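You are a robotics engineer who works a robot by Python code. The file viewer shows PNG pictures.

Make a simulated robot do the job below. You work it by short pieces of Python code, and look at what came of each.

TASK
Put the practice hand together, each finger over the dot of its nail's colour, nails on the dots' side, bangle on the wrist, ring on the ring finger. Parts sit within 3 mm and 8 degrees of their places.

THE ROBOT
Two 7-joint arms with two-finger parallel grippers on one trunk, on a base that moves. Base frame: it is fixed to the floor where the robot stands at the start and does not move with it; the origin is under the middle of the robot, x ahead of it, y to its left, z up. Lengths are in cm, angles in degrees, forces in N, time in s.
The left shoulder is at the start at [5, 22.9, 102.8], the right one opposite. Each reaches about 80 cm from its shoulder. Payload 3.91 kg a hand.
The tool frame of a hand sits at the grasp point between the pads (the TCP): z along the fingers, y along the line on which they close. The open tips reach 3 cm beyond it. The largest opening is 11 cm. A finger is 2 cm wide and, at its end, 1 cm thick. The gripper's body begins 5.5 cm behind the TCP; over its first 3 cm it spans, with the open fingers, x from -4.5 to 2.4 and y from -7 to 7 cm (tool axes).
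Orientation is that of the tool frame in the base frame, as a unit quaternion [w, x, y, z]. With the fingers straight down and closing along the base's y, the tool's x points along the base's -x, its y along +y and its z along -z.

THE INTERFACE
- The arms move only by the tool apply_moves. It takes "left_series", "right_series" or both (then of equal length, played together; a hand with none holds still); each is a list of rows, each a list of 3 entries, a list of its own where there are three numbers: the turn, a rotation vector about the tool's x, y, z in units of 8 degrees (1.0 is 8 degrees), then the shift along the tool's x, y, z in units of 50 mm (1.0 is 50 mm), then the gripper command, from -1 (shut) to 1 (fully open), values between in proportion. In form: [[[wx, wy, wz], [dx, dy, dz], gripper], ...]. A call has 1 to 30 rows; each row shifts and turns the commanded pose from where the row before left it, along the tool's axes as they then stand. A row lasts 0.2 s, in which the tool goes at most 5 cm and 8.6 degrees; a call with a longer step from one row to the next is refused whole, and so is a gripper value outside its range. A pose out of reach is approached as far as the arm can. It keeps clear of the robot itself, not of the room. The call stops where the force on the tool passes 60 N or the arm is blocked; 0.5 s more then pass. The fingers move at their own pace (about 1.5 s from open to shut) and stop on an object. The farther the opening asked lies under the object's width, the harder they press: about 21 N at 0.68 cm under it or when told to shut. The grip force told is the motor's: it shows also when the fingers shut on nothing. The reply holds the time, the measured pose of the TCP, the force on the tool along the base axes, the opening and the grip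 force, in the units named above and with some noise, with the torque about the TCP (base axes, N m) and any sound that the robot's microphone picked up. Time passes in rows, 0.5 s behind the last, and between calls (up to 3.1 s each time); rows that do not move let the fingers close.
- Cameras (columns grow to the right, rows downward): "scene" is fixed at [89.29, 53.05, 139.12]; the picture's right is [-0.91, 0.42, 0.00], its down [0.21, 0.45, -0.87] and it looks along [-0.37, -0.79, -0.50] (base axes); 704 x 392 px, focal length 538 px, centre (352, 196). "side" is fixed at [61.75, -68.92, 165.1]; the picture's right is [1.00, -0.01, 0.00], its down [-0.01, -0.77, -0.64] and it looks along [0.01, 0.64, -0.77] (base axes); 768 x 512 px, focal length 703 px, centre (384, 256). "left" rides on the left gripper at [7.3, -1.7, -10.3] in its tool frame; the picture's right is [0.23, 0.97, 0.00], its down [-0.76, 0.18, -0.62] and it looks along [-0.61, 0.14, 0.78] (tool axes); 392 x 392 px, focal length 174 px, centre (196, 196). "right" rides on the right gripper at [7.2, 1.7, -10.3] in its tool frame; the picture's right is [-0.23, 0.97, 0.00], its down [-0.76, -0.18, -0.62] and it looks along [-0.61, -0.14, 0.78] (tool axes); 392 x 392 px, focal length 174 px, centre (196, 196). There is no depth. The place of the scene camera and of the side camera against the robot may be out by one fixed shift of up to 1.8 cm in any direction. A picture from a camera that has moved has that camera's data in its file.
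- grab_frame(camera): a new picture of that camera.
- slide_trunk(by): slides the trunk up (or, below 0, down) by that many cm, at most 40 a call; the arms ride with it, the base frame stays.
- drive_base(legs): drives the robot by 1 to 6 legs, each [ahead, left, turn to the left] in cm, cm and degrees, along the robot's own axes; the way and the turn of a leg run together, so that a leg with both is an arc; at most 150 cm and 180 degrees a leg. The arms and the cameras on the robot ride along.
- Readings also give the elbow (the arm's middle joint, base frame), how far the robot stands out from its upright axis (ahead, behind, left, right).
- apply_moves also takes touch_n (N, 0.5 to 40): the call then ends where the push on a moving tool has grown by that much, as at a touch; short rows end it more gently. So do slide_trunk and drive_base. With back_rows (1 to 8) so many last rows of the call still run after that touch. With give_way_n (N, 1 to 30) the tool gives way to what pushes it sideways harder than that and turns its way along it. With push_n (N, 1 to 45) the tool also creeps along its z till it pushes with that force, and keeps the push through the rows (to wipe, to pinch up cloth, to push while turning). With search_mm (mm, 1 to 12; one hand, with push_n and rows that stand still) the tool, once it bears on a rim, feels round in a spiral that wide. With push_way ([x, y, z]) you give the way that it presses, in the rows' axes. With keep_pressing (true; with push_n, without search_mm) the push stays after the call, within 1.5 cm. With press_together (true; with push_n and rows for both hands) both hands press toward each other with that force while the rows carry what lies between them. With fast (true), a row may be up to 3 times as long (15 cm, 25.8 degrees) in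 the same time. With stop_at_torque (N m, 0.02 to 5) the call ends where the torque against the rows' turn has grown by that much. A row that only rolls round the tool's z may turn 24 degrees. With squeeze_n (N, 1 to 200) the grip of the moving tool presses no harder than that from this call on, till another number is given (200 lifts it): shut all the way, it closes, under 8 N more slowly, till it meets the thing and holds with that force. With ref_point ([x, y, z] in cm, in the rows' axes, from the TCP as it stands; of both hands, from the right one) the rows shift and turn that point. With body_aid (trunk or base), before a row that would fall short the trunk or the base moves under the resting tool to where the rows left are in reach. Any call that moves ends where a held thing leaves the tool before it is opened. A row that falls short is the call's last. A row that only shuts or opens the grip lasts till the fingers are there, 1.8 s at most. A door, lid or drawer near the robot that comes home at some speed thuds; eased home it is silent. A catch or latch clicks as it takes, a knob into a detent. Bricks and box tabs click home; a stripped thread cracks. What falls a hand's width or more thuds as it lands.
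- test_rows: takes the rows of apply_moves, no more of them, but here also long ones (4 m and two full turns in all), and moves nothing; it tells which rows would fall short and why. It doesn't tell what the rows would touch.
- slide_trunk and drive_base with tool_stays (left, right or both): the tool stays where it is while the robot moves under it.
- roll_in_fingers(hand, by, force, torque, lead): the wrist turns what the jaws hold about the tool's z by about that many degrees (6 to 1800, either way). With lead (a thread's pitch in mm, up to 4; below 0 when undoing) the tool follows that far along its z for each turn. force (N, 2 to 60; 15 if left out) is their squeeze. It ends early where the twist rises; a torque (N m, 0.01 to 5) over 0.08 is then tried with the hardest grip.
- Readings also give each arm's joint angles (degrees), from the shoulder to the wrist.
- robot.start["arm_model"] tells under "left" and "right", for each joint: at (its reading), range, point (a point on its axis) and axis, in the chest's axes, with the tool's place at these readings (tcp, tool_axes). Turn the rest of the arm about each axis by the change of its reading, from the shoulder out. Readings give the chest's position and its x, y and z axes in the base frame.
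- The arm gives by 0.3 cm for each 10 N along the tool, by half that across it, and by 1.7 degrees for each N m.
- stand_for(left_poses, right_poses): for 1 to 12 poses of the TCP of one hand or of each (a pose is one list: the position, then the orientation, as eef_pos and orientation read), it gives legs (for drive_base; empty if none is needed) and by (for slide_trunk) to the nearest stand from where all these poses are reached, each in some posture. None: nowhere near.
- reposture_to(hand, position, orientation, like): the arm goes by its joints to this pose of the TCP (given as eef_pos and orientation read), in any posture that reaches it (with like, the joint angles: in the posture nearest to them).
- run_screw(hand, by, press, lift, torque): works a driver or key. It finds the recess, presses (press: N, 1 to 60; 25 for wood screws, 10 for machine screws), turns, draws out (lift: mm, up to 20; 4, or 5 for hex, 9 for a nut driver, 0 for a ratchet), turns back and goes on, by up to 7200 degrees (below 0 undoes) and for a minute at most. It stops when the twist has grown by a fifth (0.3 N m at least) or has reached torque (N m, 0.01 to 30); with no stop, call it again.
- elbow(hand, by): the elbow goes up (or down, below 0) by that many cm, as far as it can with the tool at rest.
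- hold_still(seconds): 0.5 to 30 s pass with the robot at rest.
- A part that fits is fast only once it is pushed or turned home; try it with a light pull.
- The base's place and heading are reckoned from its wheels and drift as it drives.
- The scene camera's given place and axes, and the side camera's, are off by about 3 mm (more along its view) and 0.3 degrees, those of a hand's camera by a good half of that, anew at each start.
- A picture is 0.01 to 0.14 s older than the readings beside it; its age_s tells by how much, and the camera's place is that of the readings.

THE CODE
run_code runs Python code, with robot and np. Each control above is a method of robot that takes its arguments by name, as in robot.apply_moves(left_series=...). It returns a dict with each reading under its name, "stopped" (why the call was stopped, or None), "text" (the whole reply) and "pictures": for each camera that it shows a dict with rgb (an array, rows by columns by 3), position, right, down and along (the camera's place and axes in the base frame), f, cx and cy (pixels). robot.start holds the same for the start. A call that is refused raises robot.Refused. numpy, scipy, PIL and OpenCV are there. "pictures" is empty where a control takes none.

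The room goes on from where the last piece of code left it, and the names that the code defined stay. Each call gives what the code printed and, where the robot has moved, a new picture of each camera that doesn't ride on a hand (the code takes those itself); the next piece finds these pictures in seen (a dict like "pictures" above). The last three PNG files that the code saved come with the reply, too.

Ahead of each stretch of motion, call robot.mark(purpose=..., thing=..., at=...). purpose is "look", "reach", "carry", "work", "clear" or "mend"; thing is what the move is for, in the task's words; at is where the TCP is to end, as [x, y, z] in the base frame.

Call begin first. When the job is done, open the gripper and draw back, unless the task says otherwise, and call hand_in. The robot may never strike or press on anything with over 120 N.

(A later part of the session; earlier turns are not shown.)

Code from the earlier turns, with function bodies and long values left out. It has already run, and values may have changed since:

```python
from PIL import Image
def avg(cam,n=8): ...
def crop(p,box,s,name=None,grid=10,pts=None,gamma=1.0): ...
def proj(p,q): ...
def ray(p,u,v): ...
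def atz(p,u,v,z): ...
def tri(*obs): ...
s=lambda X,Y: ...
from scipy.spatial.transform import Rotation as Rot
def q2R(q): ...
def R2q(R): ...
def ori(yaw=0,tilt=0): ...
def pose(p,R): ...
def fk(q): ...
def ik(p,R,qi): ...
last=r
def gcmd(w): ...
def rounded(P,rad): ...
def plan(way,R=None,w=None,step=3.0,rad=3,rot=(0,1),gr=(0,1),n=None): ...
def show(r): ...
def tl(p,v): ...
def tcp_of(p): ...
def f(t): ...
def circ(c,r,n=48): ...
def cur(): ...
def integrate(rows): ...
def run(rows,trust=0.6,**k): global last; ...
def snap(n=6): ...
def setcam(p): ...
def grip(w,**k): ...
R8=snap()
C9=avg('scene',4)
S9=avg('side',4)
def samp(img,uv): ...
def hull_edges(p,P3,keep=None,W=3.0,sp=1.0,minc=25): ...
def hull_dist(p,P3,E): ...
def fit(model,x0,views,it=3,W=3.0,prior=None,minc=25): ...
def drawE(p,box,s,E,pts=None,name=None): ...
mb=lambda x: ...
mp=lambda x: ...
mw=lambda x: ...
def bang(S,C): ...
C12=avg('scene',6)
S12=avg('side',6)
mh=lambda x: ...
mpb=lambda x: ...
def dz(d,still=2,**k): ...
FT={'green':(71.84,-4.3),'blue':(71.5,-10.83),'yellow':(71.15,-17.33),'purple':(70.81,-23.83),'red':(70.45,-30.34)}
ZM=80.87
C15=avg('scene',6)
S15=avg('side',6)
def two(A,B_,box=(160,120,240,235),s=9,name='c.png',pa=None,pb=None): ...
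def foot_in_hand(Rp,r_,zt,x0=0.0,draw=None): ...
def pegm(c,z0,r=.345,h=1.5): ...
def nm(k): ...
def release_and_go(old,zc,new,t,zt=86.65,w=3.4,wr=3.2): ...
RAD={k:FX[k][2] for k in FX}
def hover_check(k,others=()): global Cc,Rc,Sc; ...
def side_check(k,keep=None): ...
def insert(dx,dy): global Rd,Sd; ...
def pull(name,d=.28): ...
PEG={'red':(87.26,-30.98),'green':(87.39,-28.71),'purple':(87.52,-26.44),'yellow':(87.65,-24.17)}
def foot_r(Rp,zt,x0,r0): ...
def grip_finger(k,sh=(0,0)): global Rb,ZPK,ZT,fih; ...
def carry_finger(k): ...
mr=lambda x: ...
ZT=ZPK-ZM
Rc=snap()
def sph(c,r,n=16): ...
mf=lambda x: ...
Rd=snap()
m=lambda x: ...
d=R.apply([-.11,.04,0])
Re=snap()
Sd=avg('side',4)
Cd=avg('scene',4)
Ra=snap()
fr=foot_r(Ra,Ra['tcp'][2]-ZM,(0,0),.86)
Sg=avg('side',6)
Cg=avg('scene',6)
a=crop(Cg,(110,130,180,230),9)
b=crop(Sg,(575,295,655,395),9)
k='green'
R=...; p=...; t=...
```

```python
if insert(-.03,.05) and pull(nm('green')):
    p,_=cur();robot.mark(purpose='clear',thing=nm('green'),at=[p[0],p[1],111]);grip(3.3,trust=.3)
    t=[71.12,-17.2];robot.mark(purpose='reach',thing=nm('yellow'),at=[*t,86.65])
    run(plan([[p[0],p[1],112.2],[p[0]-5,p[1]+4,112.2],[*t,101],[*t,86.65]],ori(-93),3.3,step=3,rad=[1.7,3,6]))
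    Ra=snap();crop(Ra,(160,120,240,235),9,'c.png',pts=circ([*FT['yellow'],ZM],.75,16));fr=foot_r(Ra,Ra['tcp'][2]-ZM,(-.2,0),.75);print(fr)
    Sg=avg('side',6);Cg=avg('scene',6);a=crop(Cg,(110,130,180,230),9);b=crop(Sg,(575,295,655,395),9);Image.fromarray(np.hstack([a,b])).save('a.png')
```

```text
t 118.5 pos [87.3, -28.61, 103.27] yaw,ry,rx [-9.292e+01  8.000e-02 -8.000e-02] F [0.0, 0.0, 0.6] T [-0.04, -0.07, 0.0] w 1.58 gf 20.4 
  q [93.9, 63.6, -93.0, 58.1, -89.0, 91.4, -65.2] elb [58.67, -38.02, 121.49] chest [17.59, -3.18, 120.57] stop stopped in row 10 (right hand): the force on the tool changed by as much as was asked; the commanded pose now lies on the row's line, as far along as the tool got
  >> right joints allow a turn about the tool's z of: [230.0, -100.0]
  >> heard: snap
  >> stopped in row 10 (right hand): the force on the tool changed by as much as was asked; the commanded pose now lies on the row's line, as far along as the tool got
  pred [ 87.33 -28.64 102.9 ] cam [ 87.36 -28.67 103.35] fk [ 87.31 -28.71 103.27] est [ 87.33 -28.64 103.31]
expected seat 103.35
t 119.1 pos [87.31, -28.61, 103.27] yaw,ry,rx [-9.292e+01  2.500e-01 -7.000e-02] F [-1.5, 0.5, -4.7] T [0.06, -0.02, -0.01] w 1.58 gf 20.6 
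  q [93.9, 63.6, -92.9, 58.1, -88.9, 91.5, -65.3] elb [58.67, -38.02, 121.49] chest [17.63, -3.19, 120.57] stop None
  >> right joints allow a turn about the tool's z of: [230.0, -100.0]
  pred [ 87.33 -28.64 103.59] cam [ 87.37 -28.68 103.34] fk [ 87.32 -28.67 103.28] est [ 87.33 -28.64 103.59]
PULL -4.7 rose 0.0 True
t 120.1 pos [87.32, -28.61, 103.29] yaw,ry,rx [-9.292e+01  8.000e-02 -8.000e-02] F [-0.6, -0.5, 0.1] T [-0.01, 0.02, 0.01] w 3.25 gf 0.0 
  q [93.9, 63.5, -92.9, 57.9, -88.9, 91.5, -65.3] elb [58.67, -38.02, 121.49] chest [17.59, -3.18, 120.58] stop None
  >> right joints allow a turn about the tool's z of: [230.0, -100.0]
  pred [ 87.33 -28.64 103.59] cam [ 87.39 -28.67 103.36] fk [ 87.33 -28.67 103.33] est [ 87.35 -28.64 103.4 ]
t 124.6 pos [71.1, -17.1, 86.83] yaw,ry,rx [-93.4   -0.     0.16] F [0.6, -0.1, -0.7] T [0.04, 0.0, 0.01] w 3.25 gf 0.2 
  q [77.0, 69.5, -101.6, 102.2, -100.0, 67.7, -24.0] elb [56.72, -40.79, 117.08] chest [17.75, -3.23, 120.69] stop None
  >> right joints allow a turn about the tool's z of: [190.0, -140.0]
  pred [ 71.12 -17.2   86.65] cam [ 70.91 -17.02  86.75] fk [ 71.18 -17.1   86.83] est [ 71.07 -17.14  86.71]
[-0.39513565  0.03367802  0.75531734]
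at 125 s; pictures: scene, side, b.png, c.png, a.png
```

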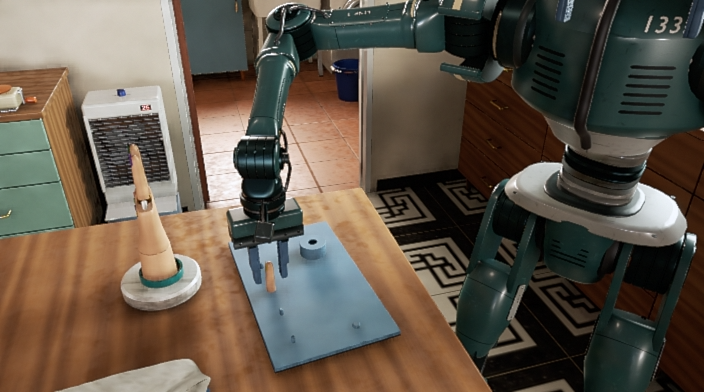

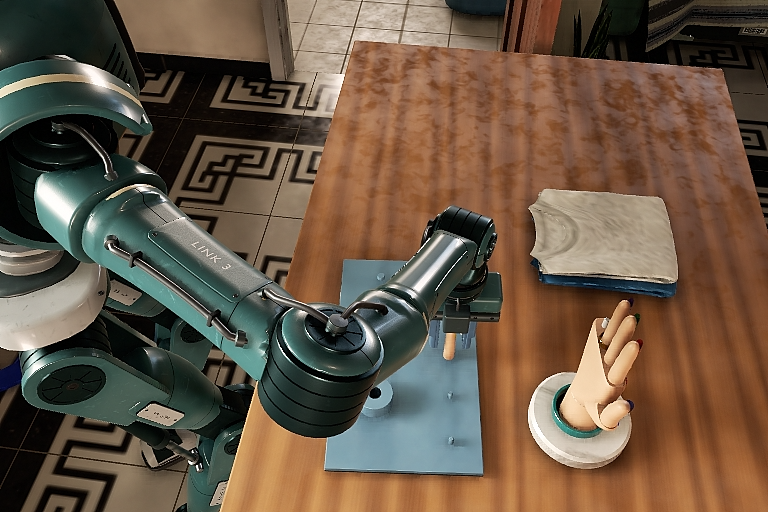

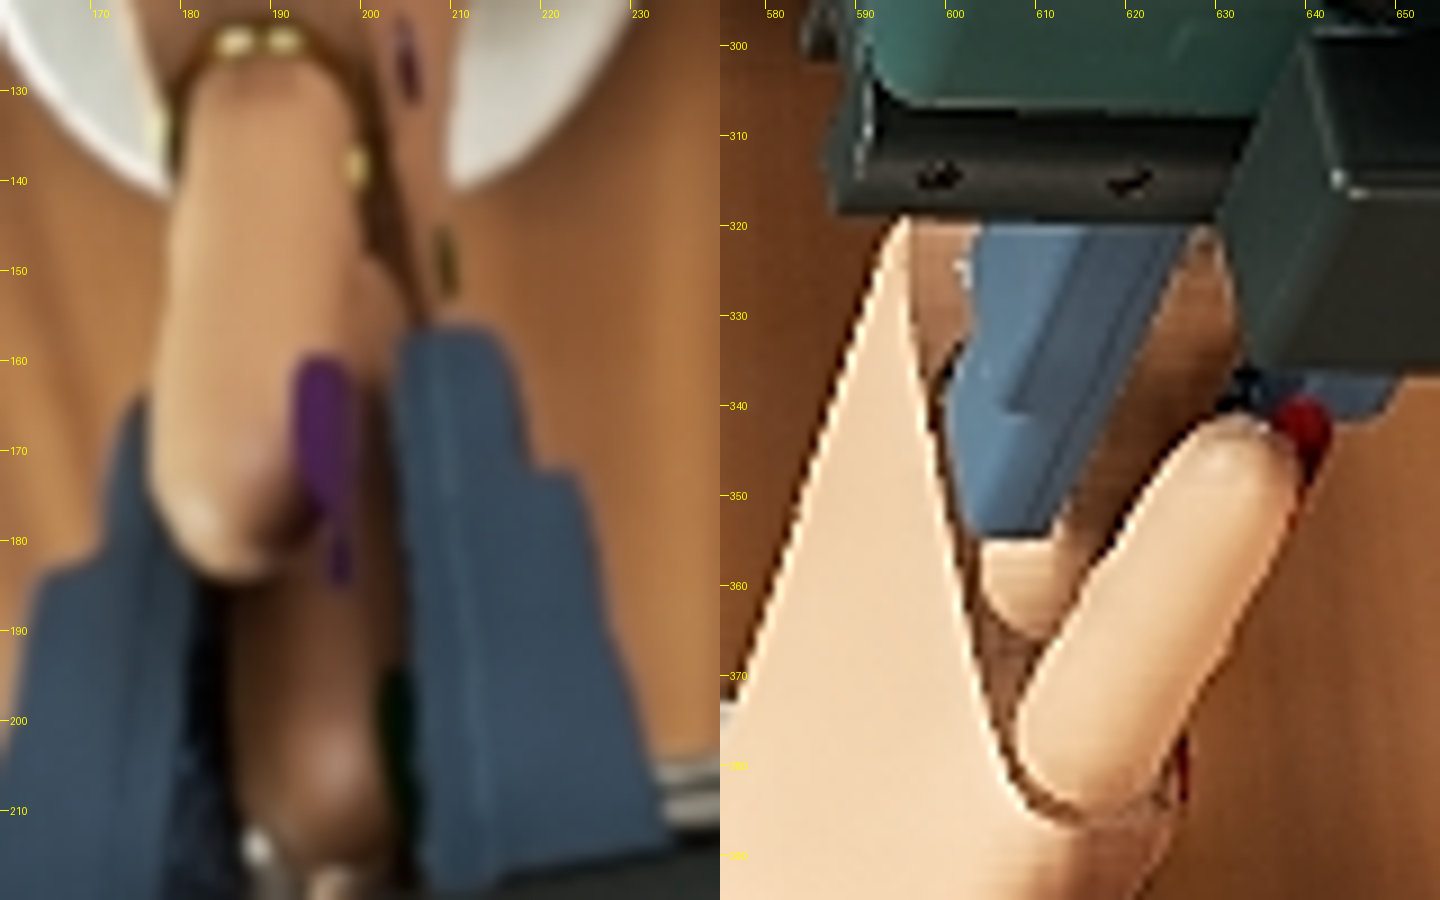

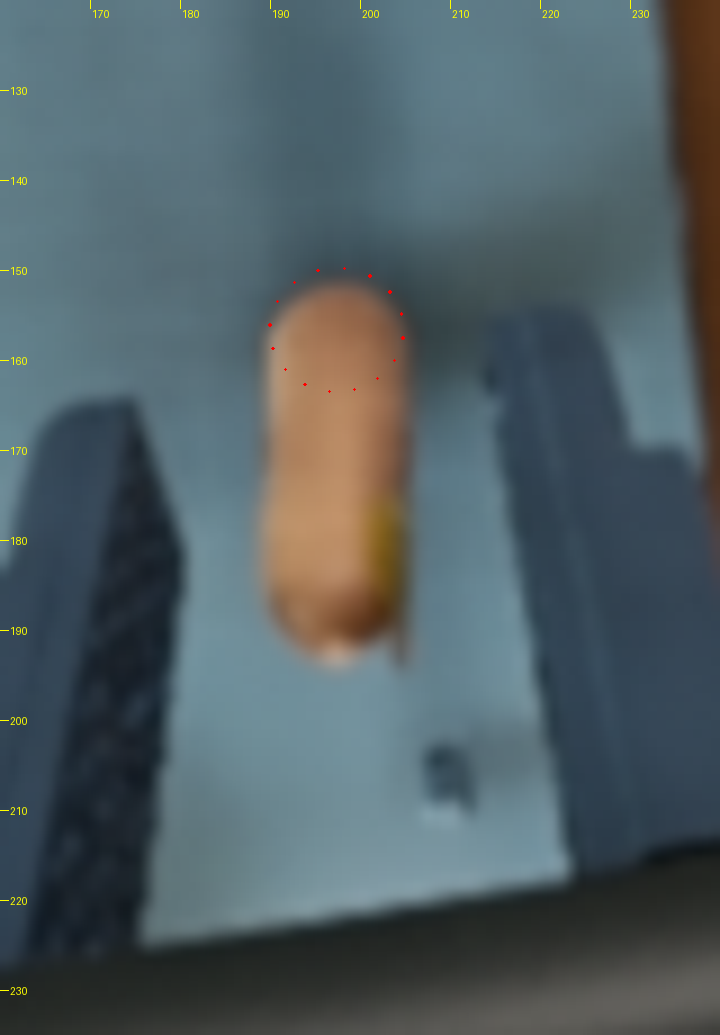

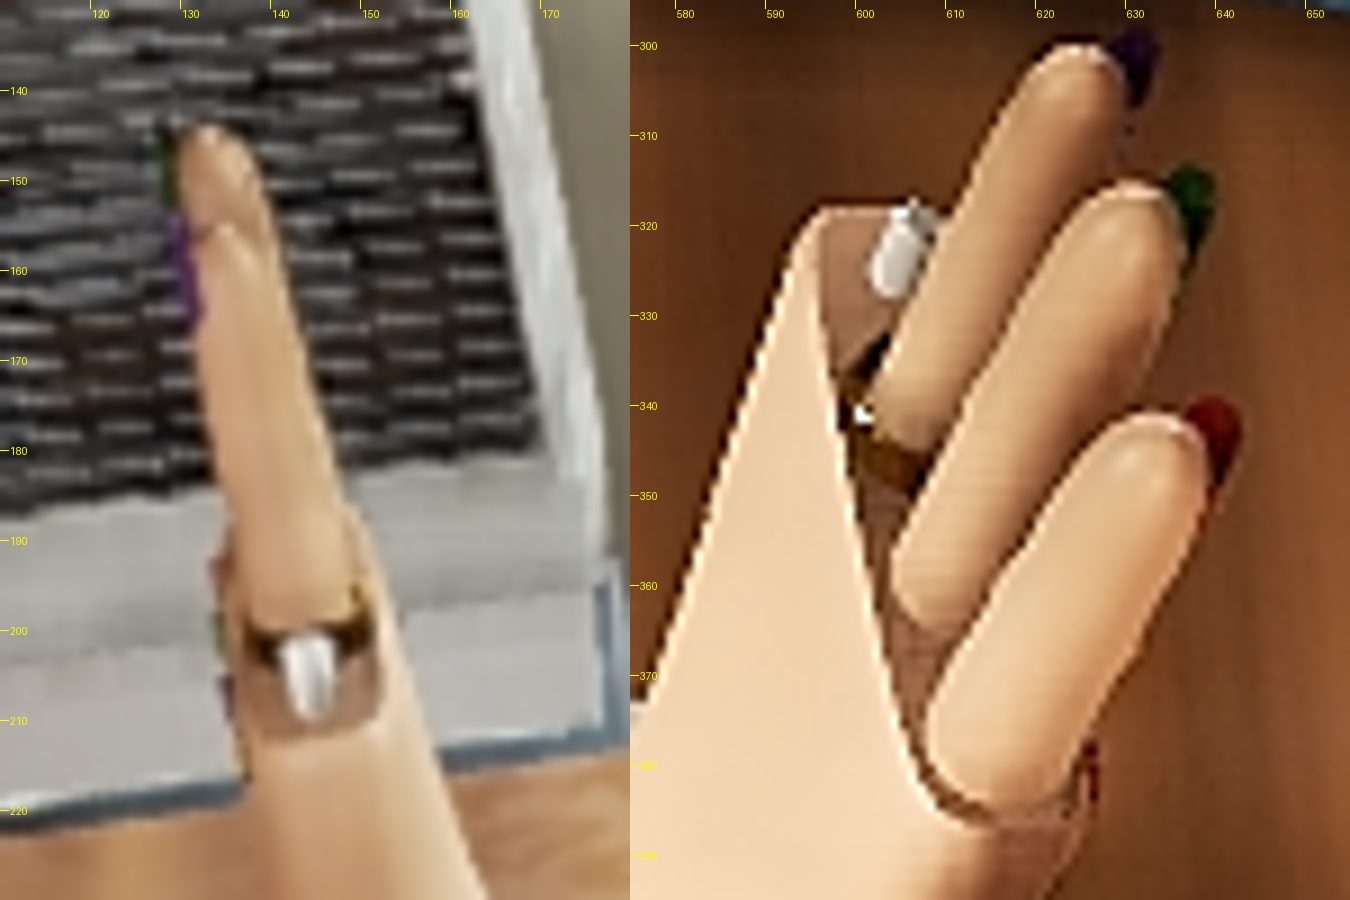

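```python
k='yellow';RAD[k]=.755;PEG[k]=(87.58,-24.08)
if grip_finger(k):
    p,R=cur();t=np.r_[PEG[k],0]-ori(-93).apply([*fih,0])
    robot.mark(purpose='carry',thing=nm(k),at=[t[0],t[1],97.6+ZT])
    run(plan([[p[0],p[1],101],[t[0],t[1]+4.5,107],[t[0],t[1]+.1,106.5],[t[0],t[1],99.9+ZT]],ori(-93),step=2.7,rad=[8,3,.6]))
    hover_check(k,());side_check(k,lambda q,n:q[1]>309 and q[0]<609)
```

```text
t 126.0 pos [71.08, -17.17, 86.76] yaw,ry,rx [-93.4   -0.     0.16] F [0.1, 0.8, 1.1] T [-0.02, 0.01, -0.03] w 1.31 gf 20.9 
  q [77.0, 69.5, -101.6, 102.0, -100.0, 67.7, -24.2] elb [56.6, -40.83, 117.47] chest [17.75, -3.23, 120.69] stop None
  >> right joints allow a turn about the tool's z of: [190.0, -140.0]
  pred [ 71.07 -17.14  86.71] cam [ 71.19 -17.06  86.8 ] fk [ 71.28 -17.18  86.81] est [ 71.1  -17.13  86.73]
foot in hand [-0.35069239 -0.01875563] 0.045582713654710005
t 129.8 pos [87.69, -23.61, 105.78] yaw,ry,rx [-9.292e+01 -2.500e-01  7.000e-02] F [0.1, 0.3, 0.2] T [-0.02, -0.02, 0.03] w 1.31 gf 20.7 
  q [95.1, 58.6, -90.3, 58.4, -89.9, 94.6, -59.8] elb [60.33, -35.56, 122.39] chest [17.75, -3.23, 120.73] stop None
  >> right joints allow a turn about the tool's z of: [230.0, -110.0]
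  pred [ 87.62 -23.73 105.78] cam [ 87.61 -23.54 105.91] fk [ 87.79 -23.76 105.84] est [ 87.63 -23.67 105.8 ]
peg yellow [ 87.48 -24.08] 0.12 tool [-0.43 -0.14  8.3 ] -> target -0.43
side: peg [ 88.05 -23.36] foot [ 88.03 -23.61] 0.64 move [0.02 0.25]
at 130 s; pictures: scene, side, c.png, b.png, a.png
```

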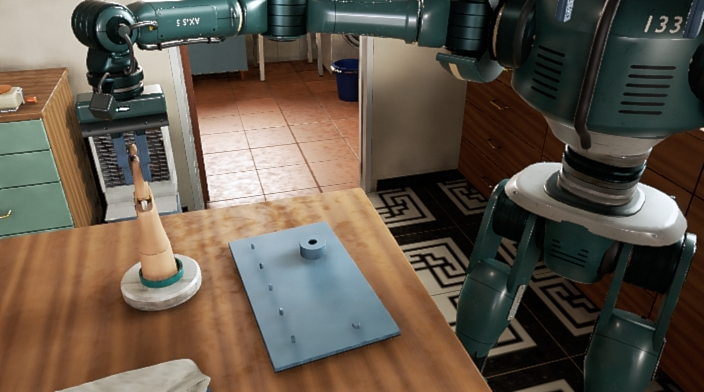

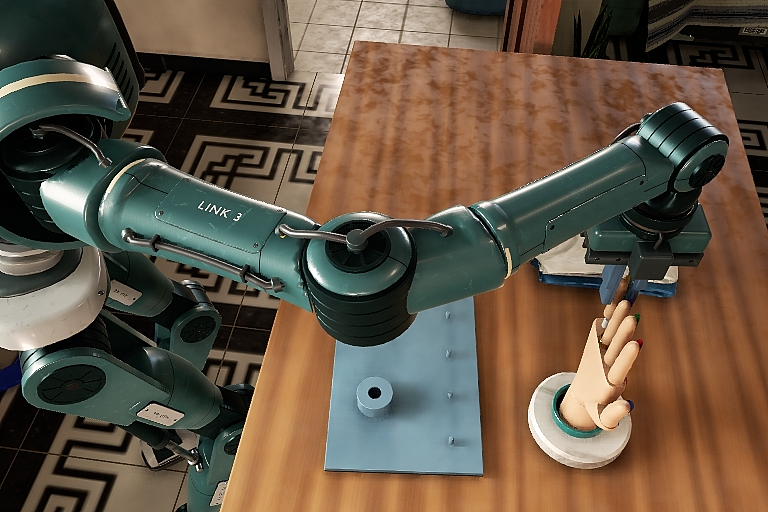

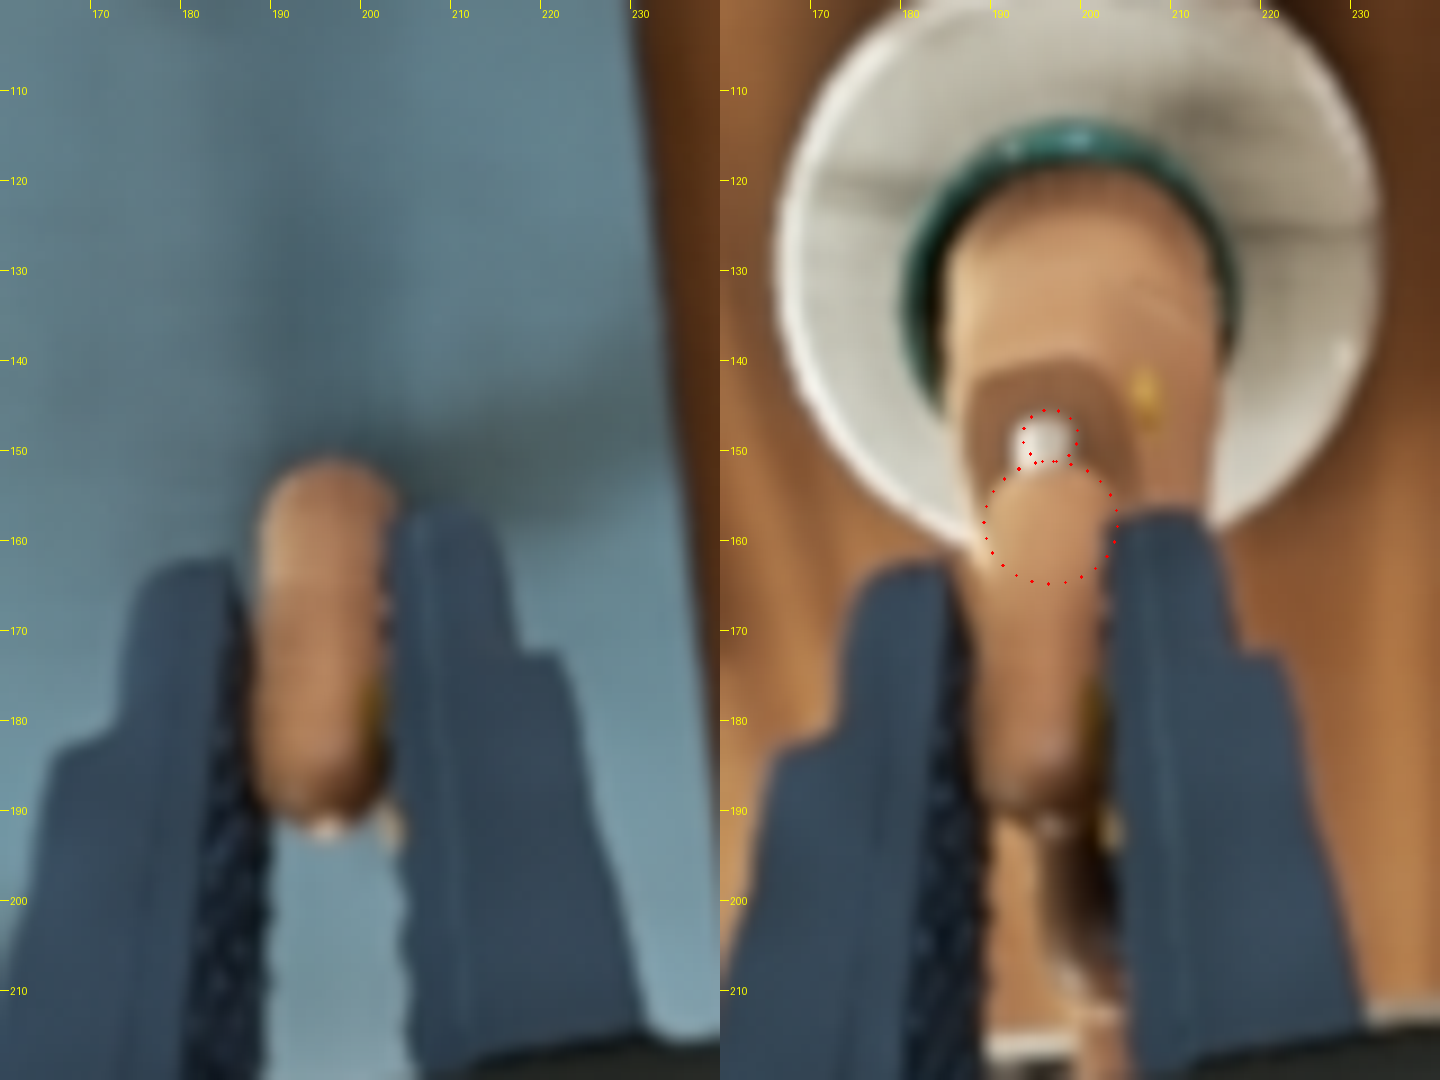

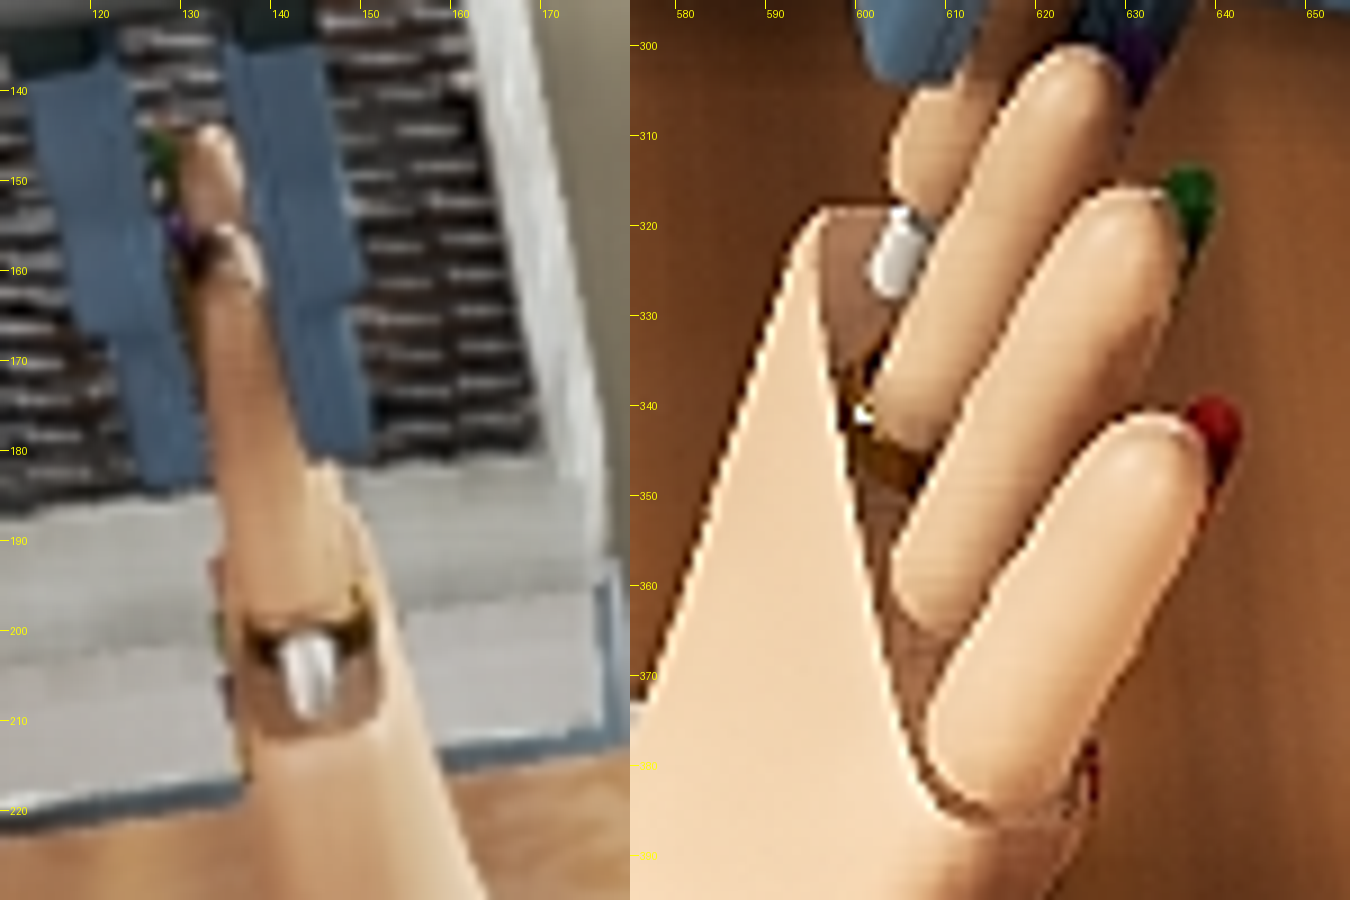

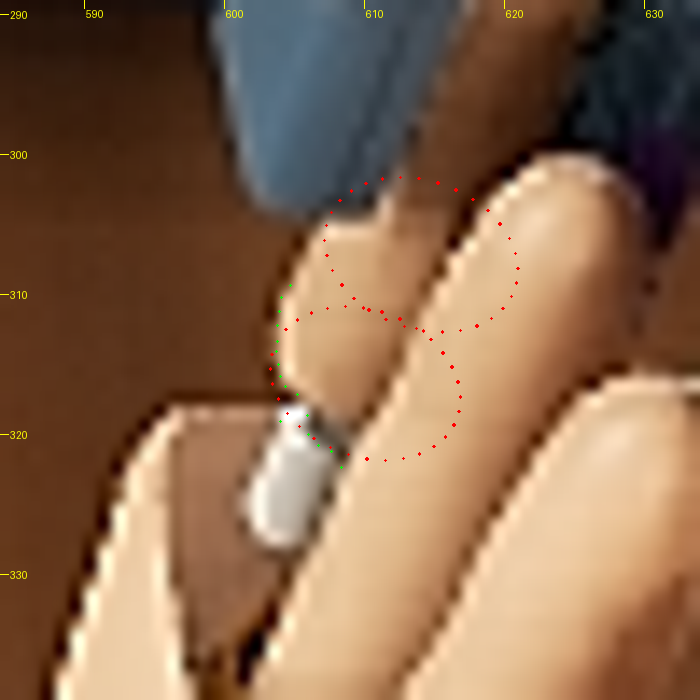

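```python
Ryh=Rc
ok=insert(-.11,-.07) and pull(nm('yellow'));print(ok)
Rz=snap(8);Sz=avg('side',8);Cz=avg('scene',8)
print('bangle fixed',bang(Sz,Cz)[:2])
print('plate fixed',fit(mp,[87.9,-26.9,6.5],[(Sz,lambda q,n:(n[1]<-.1 or abs(n[0])>.8) and q[0]<570 or q[1]>432 and n[0]>.7),(Cz,lambda q,n:n[1]<.3 and not 138<q[0]<175)])[:2])
for Rv in(Ryh,Rz):
    mb2=lambda x:circ([x[0],x[1],82.35],x[2])+circ([x[0],x[1],83.7],x[2])
    mp2=lambda x:circ([x[0],x[1],80.3],x[2],90)+circ([x[0],x[1],82.0],x[2],90)+circ([x[0],x[1],82.3],x[2]-.35,90)
    v0=proj(Rv,[87.4,-27.4,83])[1]
    xb,eb,E1=fit(mb2,[87.2,-27.3,3.55],[(Rv,lambda q,n:q[1]<v0+3)],W=1.8);xp,ep,E2=fit(mp2,[87.4,-27.4,6.5],[(Rv,lambda q,n:q[1]<v0+20)],W=2.5)
    print(xb.round(2),xp.round(2),(xb-xp)[:2].round(2))
drawE(Rv,(155,90,245,175),10,np.vstack(E1+E2),None,'a.png')
```

```text
t 132.4 pos [87.65, -23.65, 103.54] yaw,ry,rx [-9.292e+01 -1.000e-02  3.200e-01] F [-0.1, 2.5, -0.2] T [0.15, 0.06, 0.03] w 1.31 gf 20.8 
  q [94.2, 59.1, -93.5, 59.1, -88.0, 91.0, -59.8] elb [59.93, -35.93, 121.59] chest [17.57, -3.1, 120.58] stop stopped in row 10 (right hand): the force on the tool changed by as much as was asked; the commanded pose now lies on the row's line, as far along as the tool got
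  >> right joints allow a turn about the tool's z of: [230.0, -110.0]
  >> heard: snap
  >> stopped in row 10 (right hand): the force on the tool changed by as much as was asked; the commanded pose now lies on the row's line, as far along as the tool got
  pred [ 87.52 -23.74 103.03] cam [ 87.53 -23.67 103.51] fk [ 87.51 -23.67 103.45] est [ 87.59 -23.66 103.53]
expected seat 103.48
t 133.1 pos [87.56, -23.7, 103.61] yaw,ry,rx [-92.92  -0.17   0.32] F [0.4, 2.1, -3.0] T [0.13, 0.0, 0.06] w 1.31 gf 20.9 
  q [94.3, 59.3, -93.4, 59.4, -88.1, 91.1, -59.6] elb [59.89, -35.79, 121.7] chest [17.62, -3.12, 120.58] stop None
  >> right joints allow a turn about the tool's z of: [230.0, -110.0]
  pred [ 87.59 -23.66 103.81] cam [ 87.52 -23.77 103.54] fk [ 87.51 -23.74 103.53] est [ 87.59 -23.66 103.81]
PULL -3.0 rose 0.07 True
True
bangle fixed (array([ 87.6735345 , -26.74954651,   3.53448963,   1.48261839]), np.float64(0.2961601006895478))
plate fixed (array([ 87.89271887, -26.86703084,   6.52099059]), np.float64(0.18997559709146117))
[ 87.17 -27.43   3.48] [ 87.29 -27.63   6.51] [-0.12  0.2 ]
[ 87.16 -27.52   3.53] [ 87.34 -27.59   6.57] [-0.18  0.07]
at 133 s; pictures: scene, side, b.png, a.png
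```

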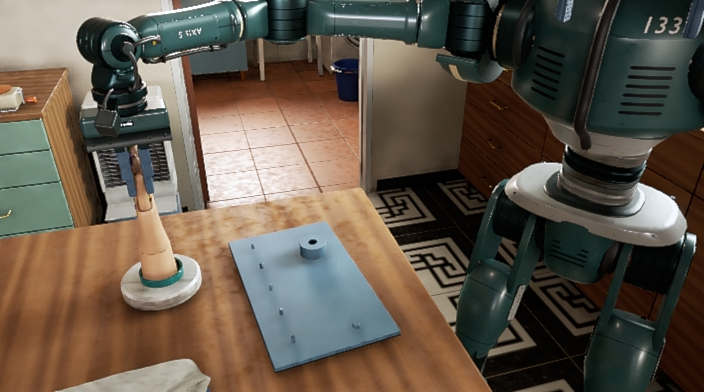

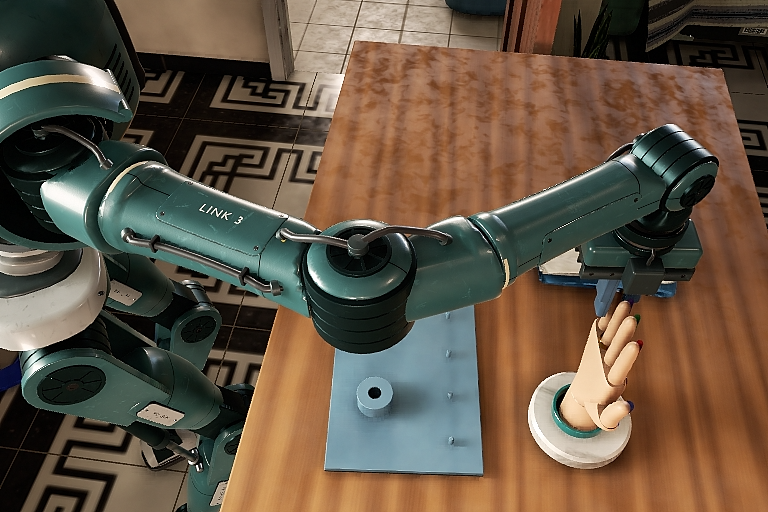

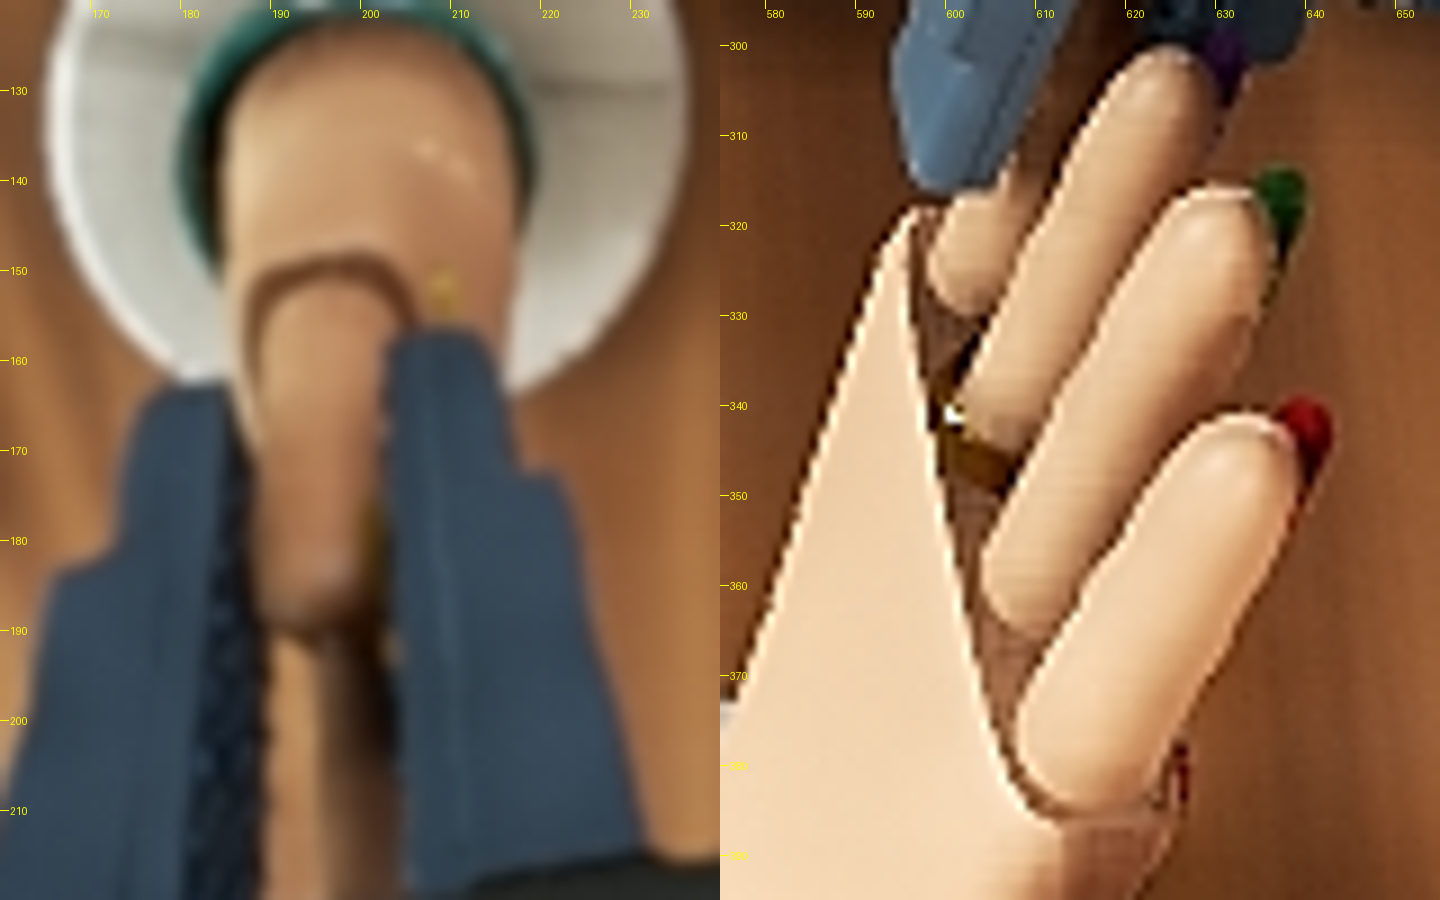

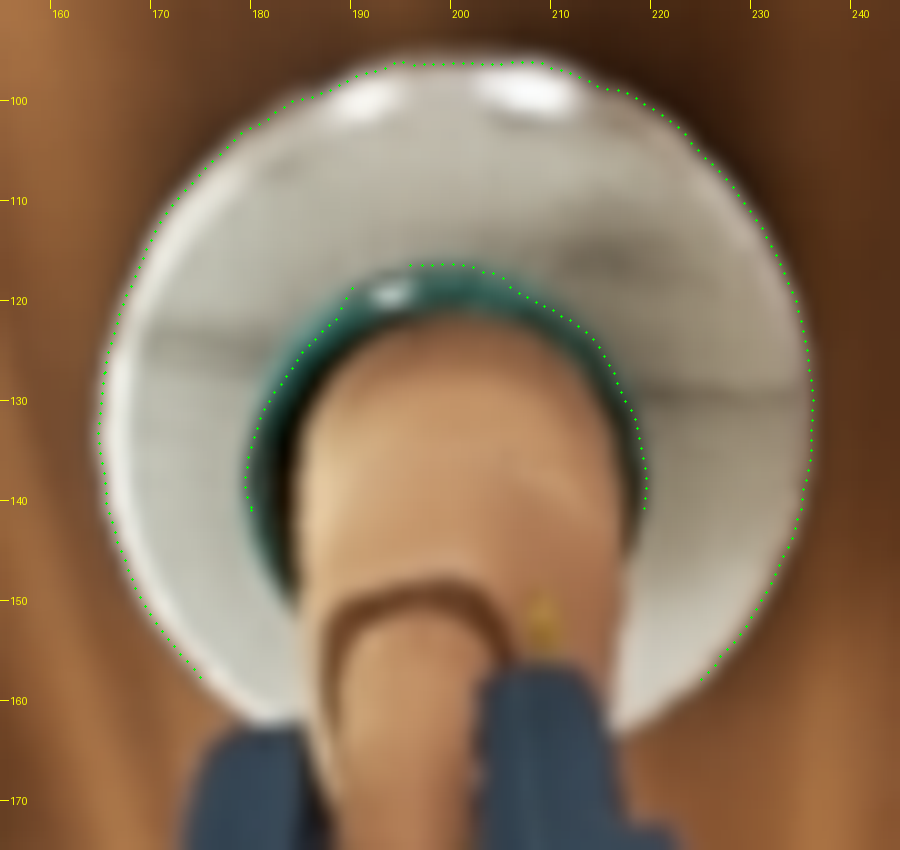

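```python
zp=R8['tcp'][2]-3.1
mb3=lambda x:circ([x[0],x[1],zp+.05],x[2],90)+circ([x[0],x[1],zp+1.35],x[2],90)
mp3=lambda x:circ([x[0],x[1],zp-2],x[2],120)+circ([x[0],x[1],zp-.35],x[2],120)+circ([x[0],x[1],zp],x[2]-.35,120)
xb,eb,E1=fit(mb3,[87.15,-27.2,3.55],[(R8,lambda q,n:q[1]<150 or (q[0]<170 and q[1]<166))],W=2)
xp,ep,E2=fit(mp3,[87.4,-27.35,6.5],[(R8,lambda q,n:q[1]<165 or (q[0]<140 and q[1]<185) or (q[1]>198 and 236<q[0]<247))],W=3)
print(xb.round(2),eb,xp.round(2),ep,(xb-xp)[:2].round(3),np.hypot(*(xb-xp)[:2]))
drawE(R8,(115,70,280,220),6,np.vstack(E1+E2),mb3(xb)[::2]+mp3(xp)[::2],'a.png')
for S_,C_ in((S9,C9),(S12,C12),(S15,C15),(Sg,Cg),(Sz,Cz)):
    b=bang(S_,C_)[0];print((b[:2]-[87.9,-26.865]).round(2),np.hypot(*(b[:2]-[87.9,-26.865])).round(3))
```

```text
[ 87.7  -27.87   3.91] 0.1547246600598403 [ 87.43 -27.36   6.39] 0.1031450733110546 [ 0.263 -0.507] 0.5707355368970944
[-0.22  0.15] 0.266
[-0.22  0.14] 0.259
[-0.22  0.15] 0.267
[-0.22  0.13] 0.256
[-0.23  0.12] 0.254
at 133 s; pictures: a.png
```

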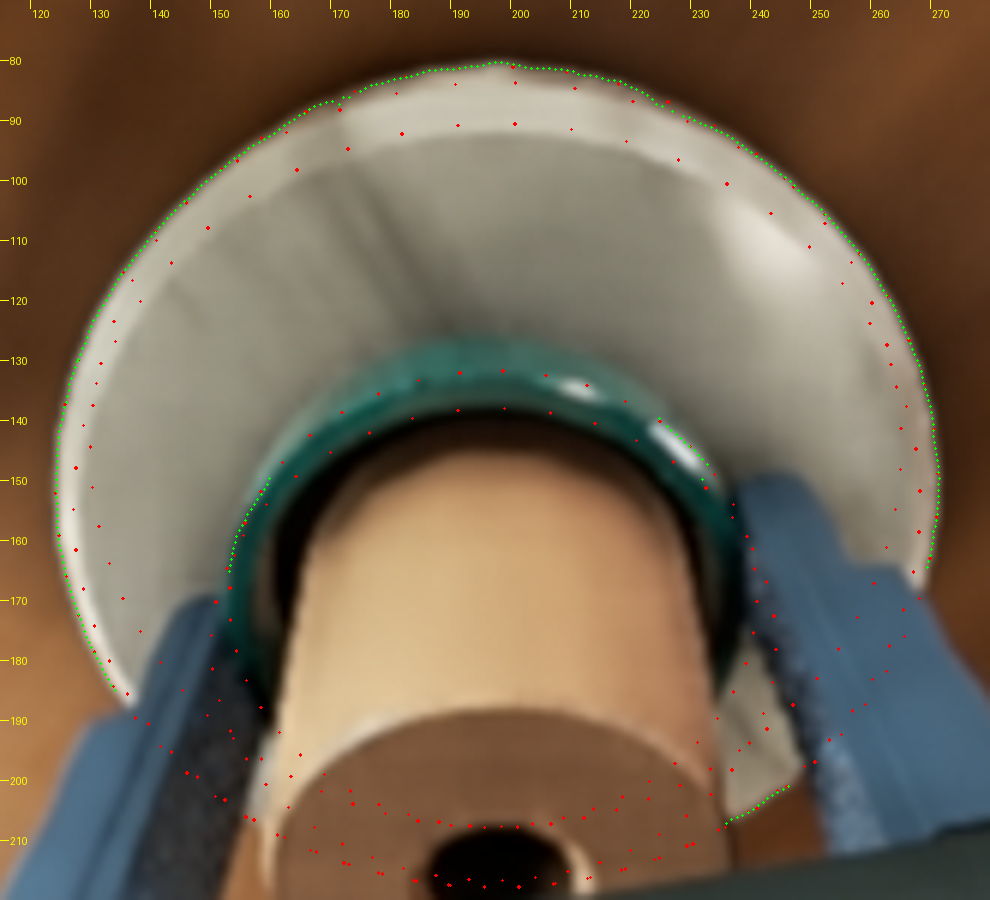

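```python
def green(p):
    q=dict(p);a=p['rgb'];g=(a[...,1]-a[...,0]);q['rgb']=np.stack([4*g,a[...,0]*.5,0*g],-1);return q
G8=green(R8)
for rr in(3.47,3.52):
    mb4=lambda x:mb3([x[0],x[1],rr])
    xb,eb,E1=fit(mb4,[87.15,-27.25],[(G8,lambda q,n:q[1]<137 or (q[0]<170 and 156<q[1]<168))],W=2)
    print(xb.round(2),round(eb,2),(xb-xp[:2]).round(2),np.hypot(*(xb-xp[:2])).round(3))
drawE(R8,(140,110,250,190),9,E1[0],mb4(xb)[::2],'a.png')
b=bang(green(S9),green(C9))[0];print(b,(b[:2]-[87.9,-26.865]).round(2))
```

```text
[ 87.17 -27.2 ] 0.09 [-0.26  0.17] 0.309
[ 87.22 -27.23] 0.11 [-0.21  0.13] 0.252
[ 87.66027891 -26.7495345    3.51003914   1.81392594] [-0.24  0.12]
at 133 s; pictures: a.png
```

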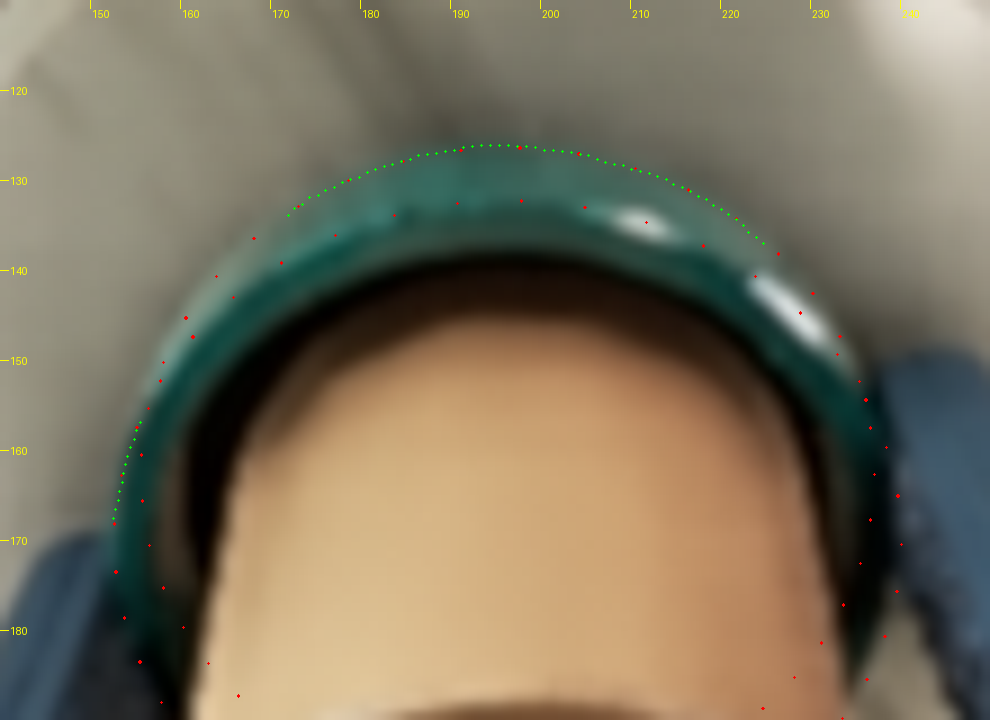

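```python
Rn=ori(-118)*Rot.from_euler('x',-12,degrees=True)
d=np.array([np.cos(np.radians(-28)),np.sin(np.radians(-28)),0])
print(Rn.apply(np.eye(3)).round(2))
con=np.array([87.2,-27.29,83.15])-(3.57+.55)*d;tn=con-Rn.apply([0,4,3]);print(tn)
p,_=cur();robot.mark(purpose='clear',thing=nm('yellow'),at=[p[0],p[1]+5.5,104]);grip(3.2,trust=.3)
p,_=cur()
rows=plan([[p[0]+.2,p[1]+5.5,104],[77.8,-20.5,103],tn-1.3*d+[0,0,1.5],tn],Rn,6.0,step=2.4,rad=[2.2,4,1.2],rot=(.25,.7),gr=(.25,.6))
tr=robot.test_rows(right_series=rows)['text'];print(len(rows),tr)
if 'every row' in tr:
    robot.mark(purpose='mend',thing='bangle',at=(tn+.8*d).round(2).tolist());run(rows)
Rk=snap();Sk=avg('side',6);Ck=avg('scene',6)
w=last['right_grip_width']
crop(Rk,(170,110,310,220),9,'c.png',pts=circ([87.2,-27.29,83.15],3.55,90)+[tl(Rk,[x,w/2+1,3]) for x in(-1,0,1)])
a=crop(Ck,(110,170,250,320),6);b=crop(Sk,(500,310,645,460),6);Image.fromarray(np.hstack([a,b])).save('b.png')
```

```text
[[ 0.47  0.88  0.  ]
 [ 0.86 -0.46  0.21]
 [ 0.18 -0.1  -0.98]]
[ 79.55691826 -23.22610135  85.25279604]
t 133.9 pos [87.58, -23.78, 103.69] yaw,ry,rx [-9.292e+01 -8.000e-02 -8.000e-02] F [-0.5, -0.6, 0.3] T [-0.01, 0.03, -0.01] w 3.19 gf 0.1 
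  q [94.5, 58.8, -93.5, 58.8, -88.3, 91.6, -59.8] elb [60.06, -35.6, 121.82] chest [17.58, -3.13, 120.59] stop None
  >> right joints allow a turn about the tool's z of: [230.0, -110.0]
  pred [ 87.59 -23.66 103.81] cam [ 87.59 -23.67 103.74] fk [ 87.56 -23.7  103.72] est [ 87.58 -23.71 103.74]
18 every row is in reach
t 137.9 pos [79.75, -23.24, 85.34] yaw,ry,rx [-118.84  -10.3    -5.93] F [-0.4, -0.7, 0.2] T [-0.01, 0.02, -0.01] w 6.07 gf 0.0 
  q [76.5, 68.4, -103.0, 88.1, -107.6, 62.4, -7.2] elb [56.78, -40.46, 117.16] chest [17.58, -3.12, 120.57] stop None
  >> right joints allow a turn about the tool's z of: [180.0, -160.0]
  pred [ 79.56 -23.23  85.25] cam [ 79.53 -23.23  85.36] fk [ 79.52 -23.18  85.33] est [ 79.59 -23.23  85.29]
at 138 s; pictures: scene, side, c.png, b.png
```

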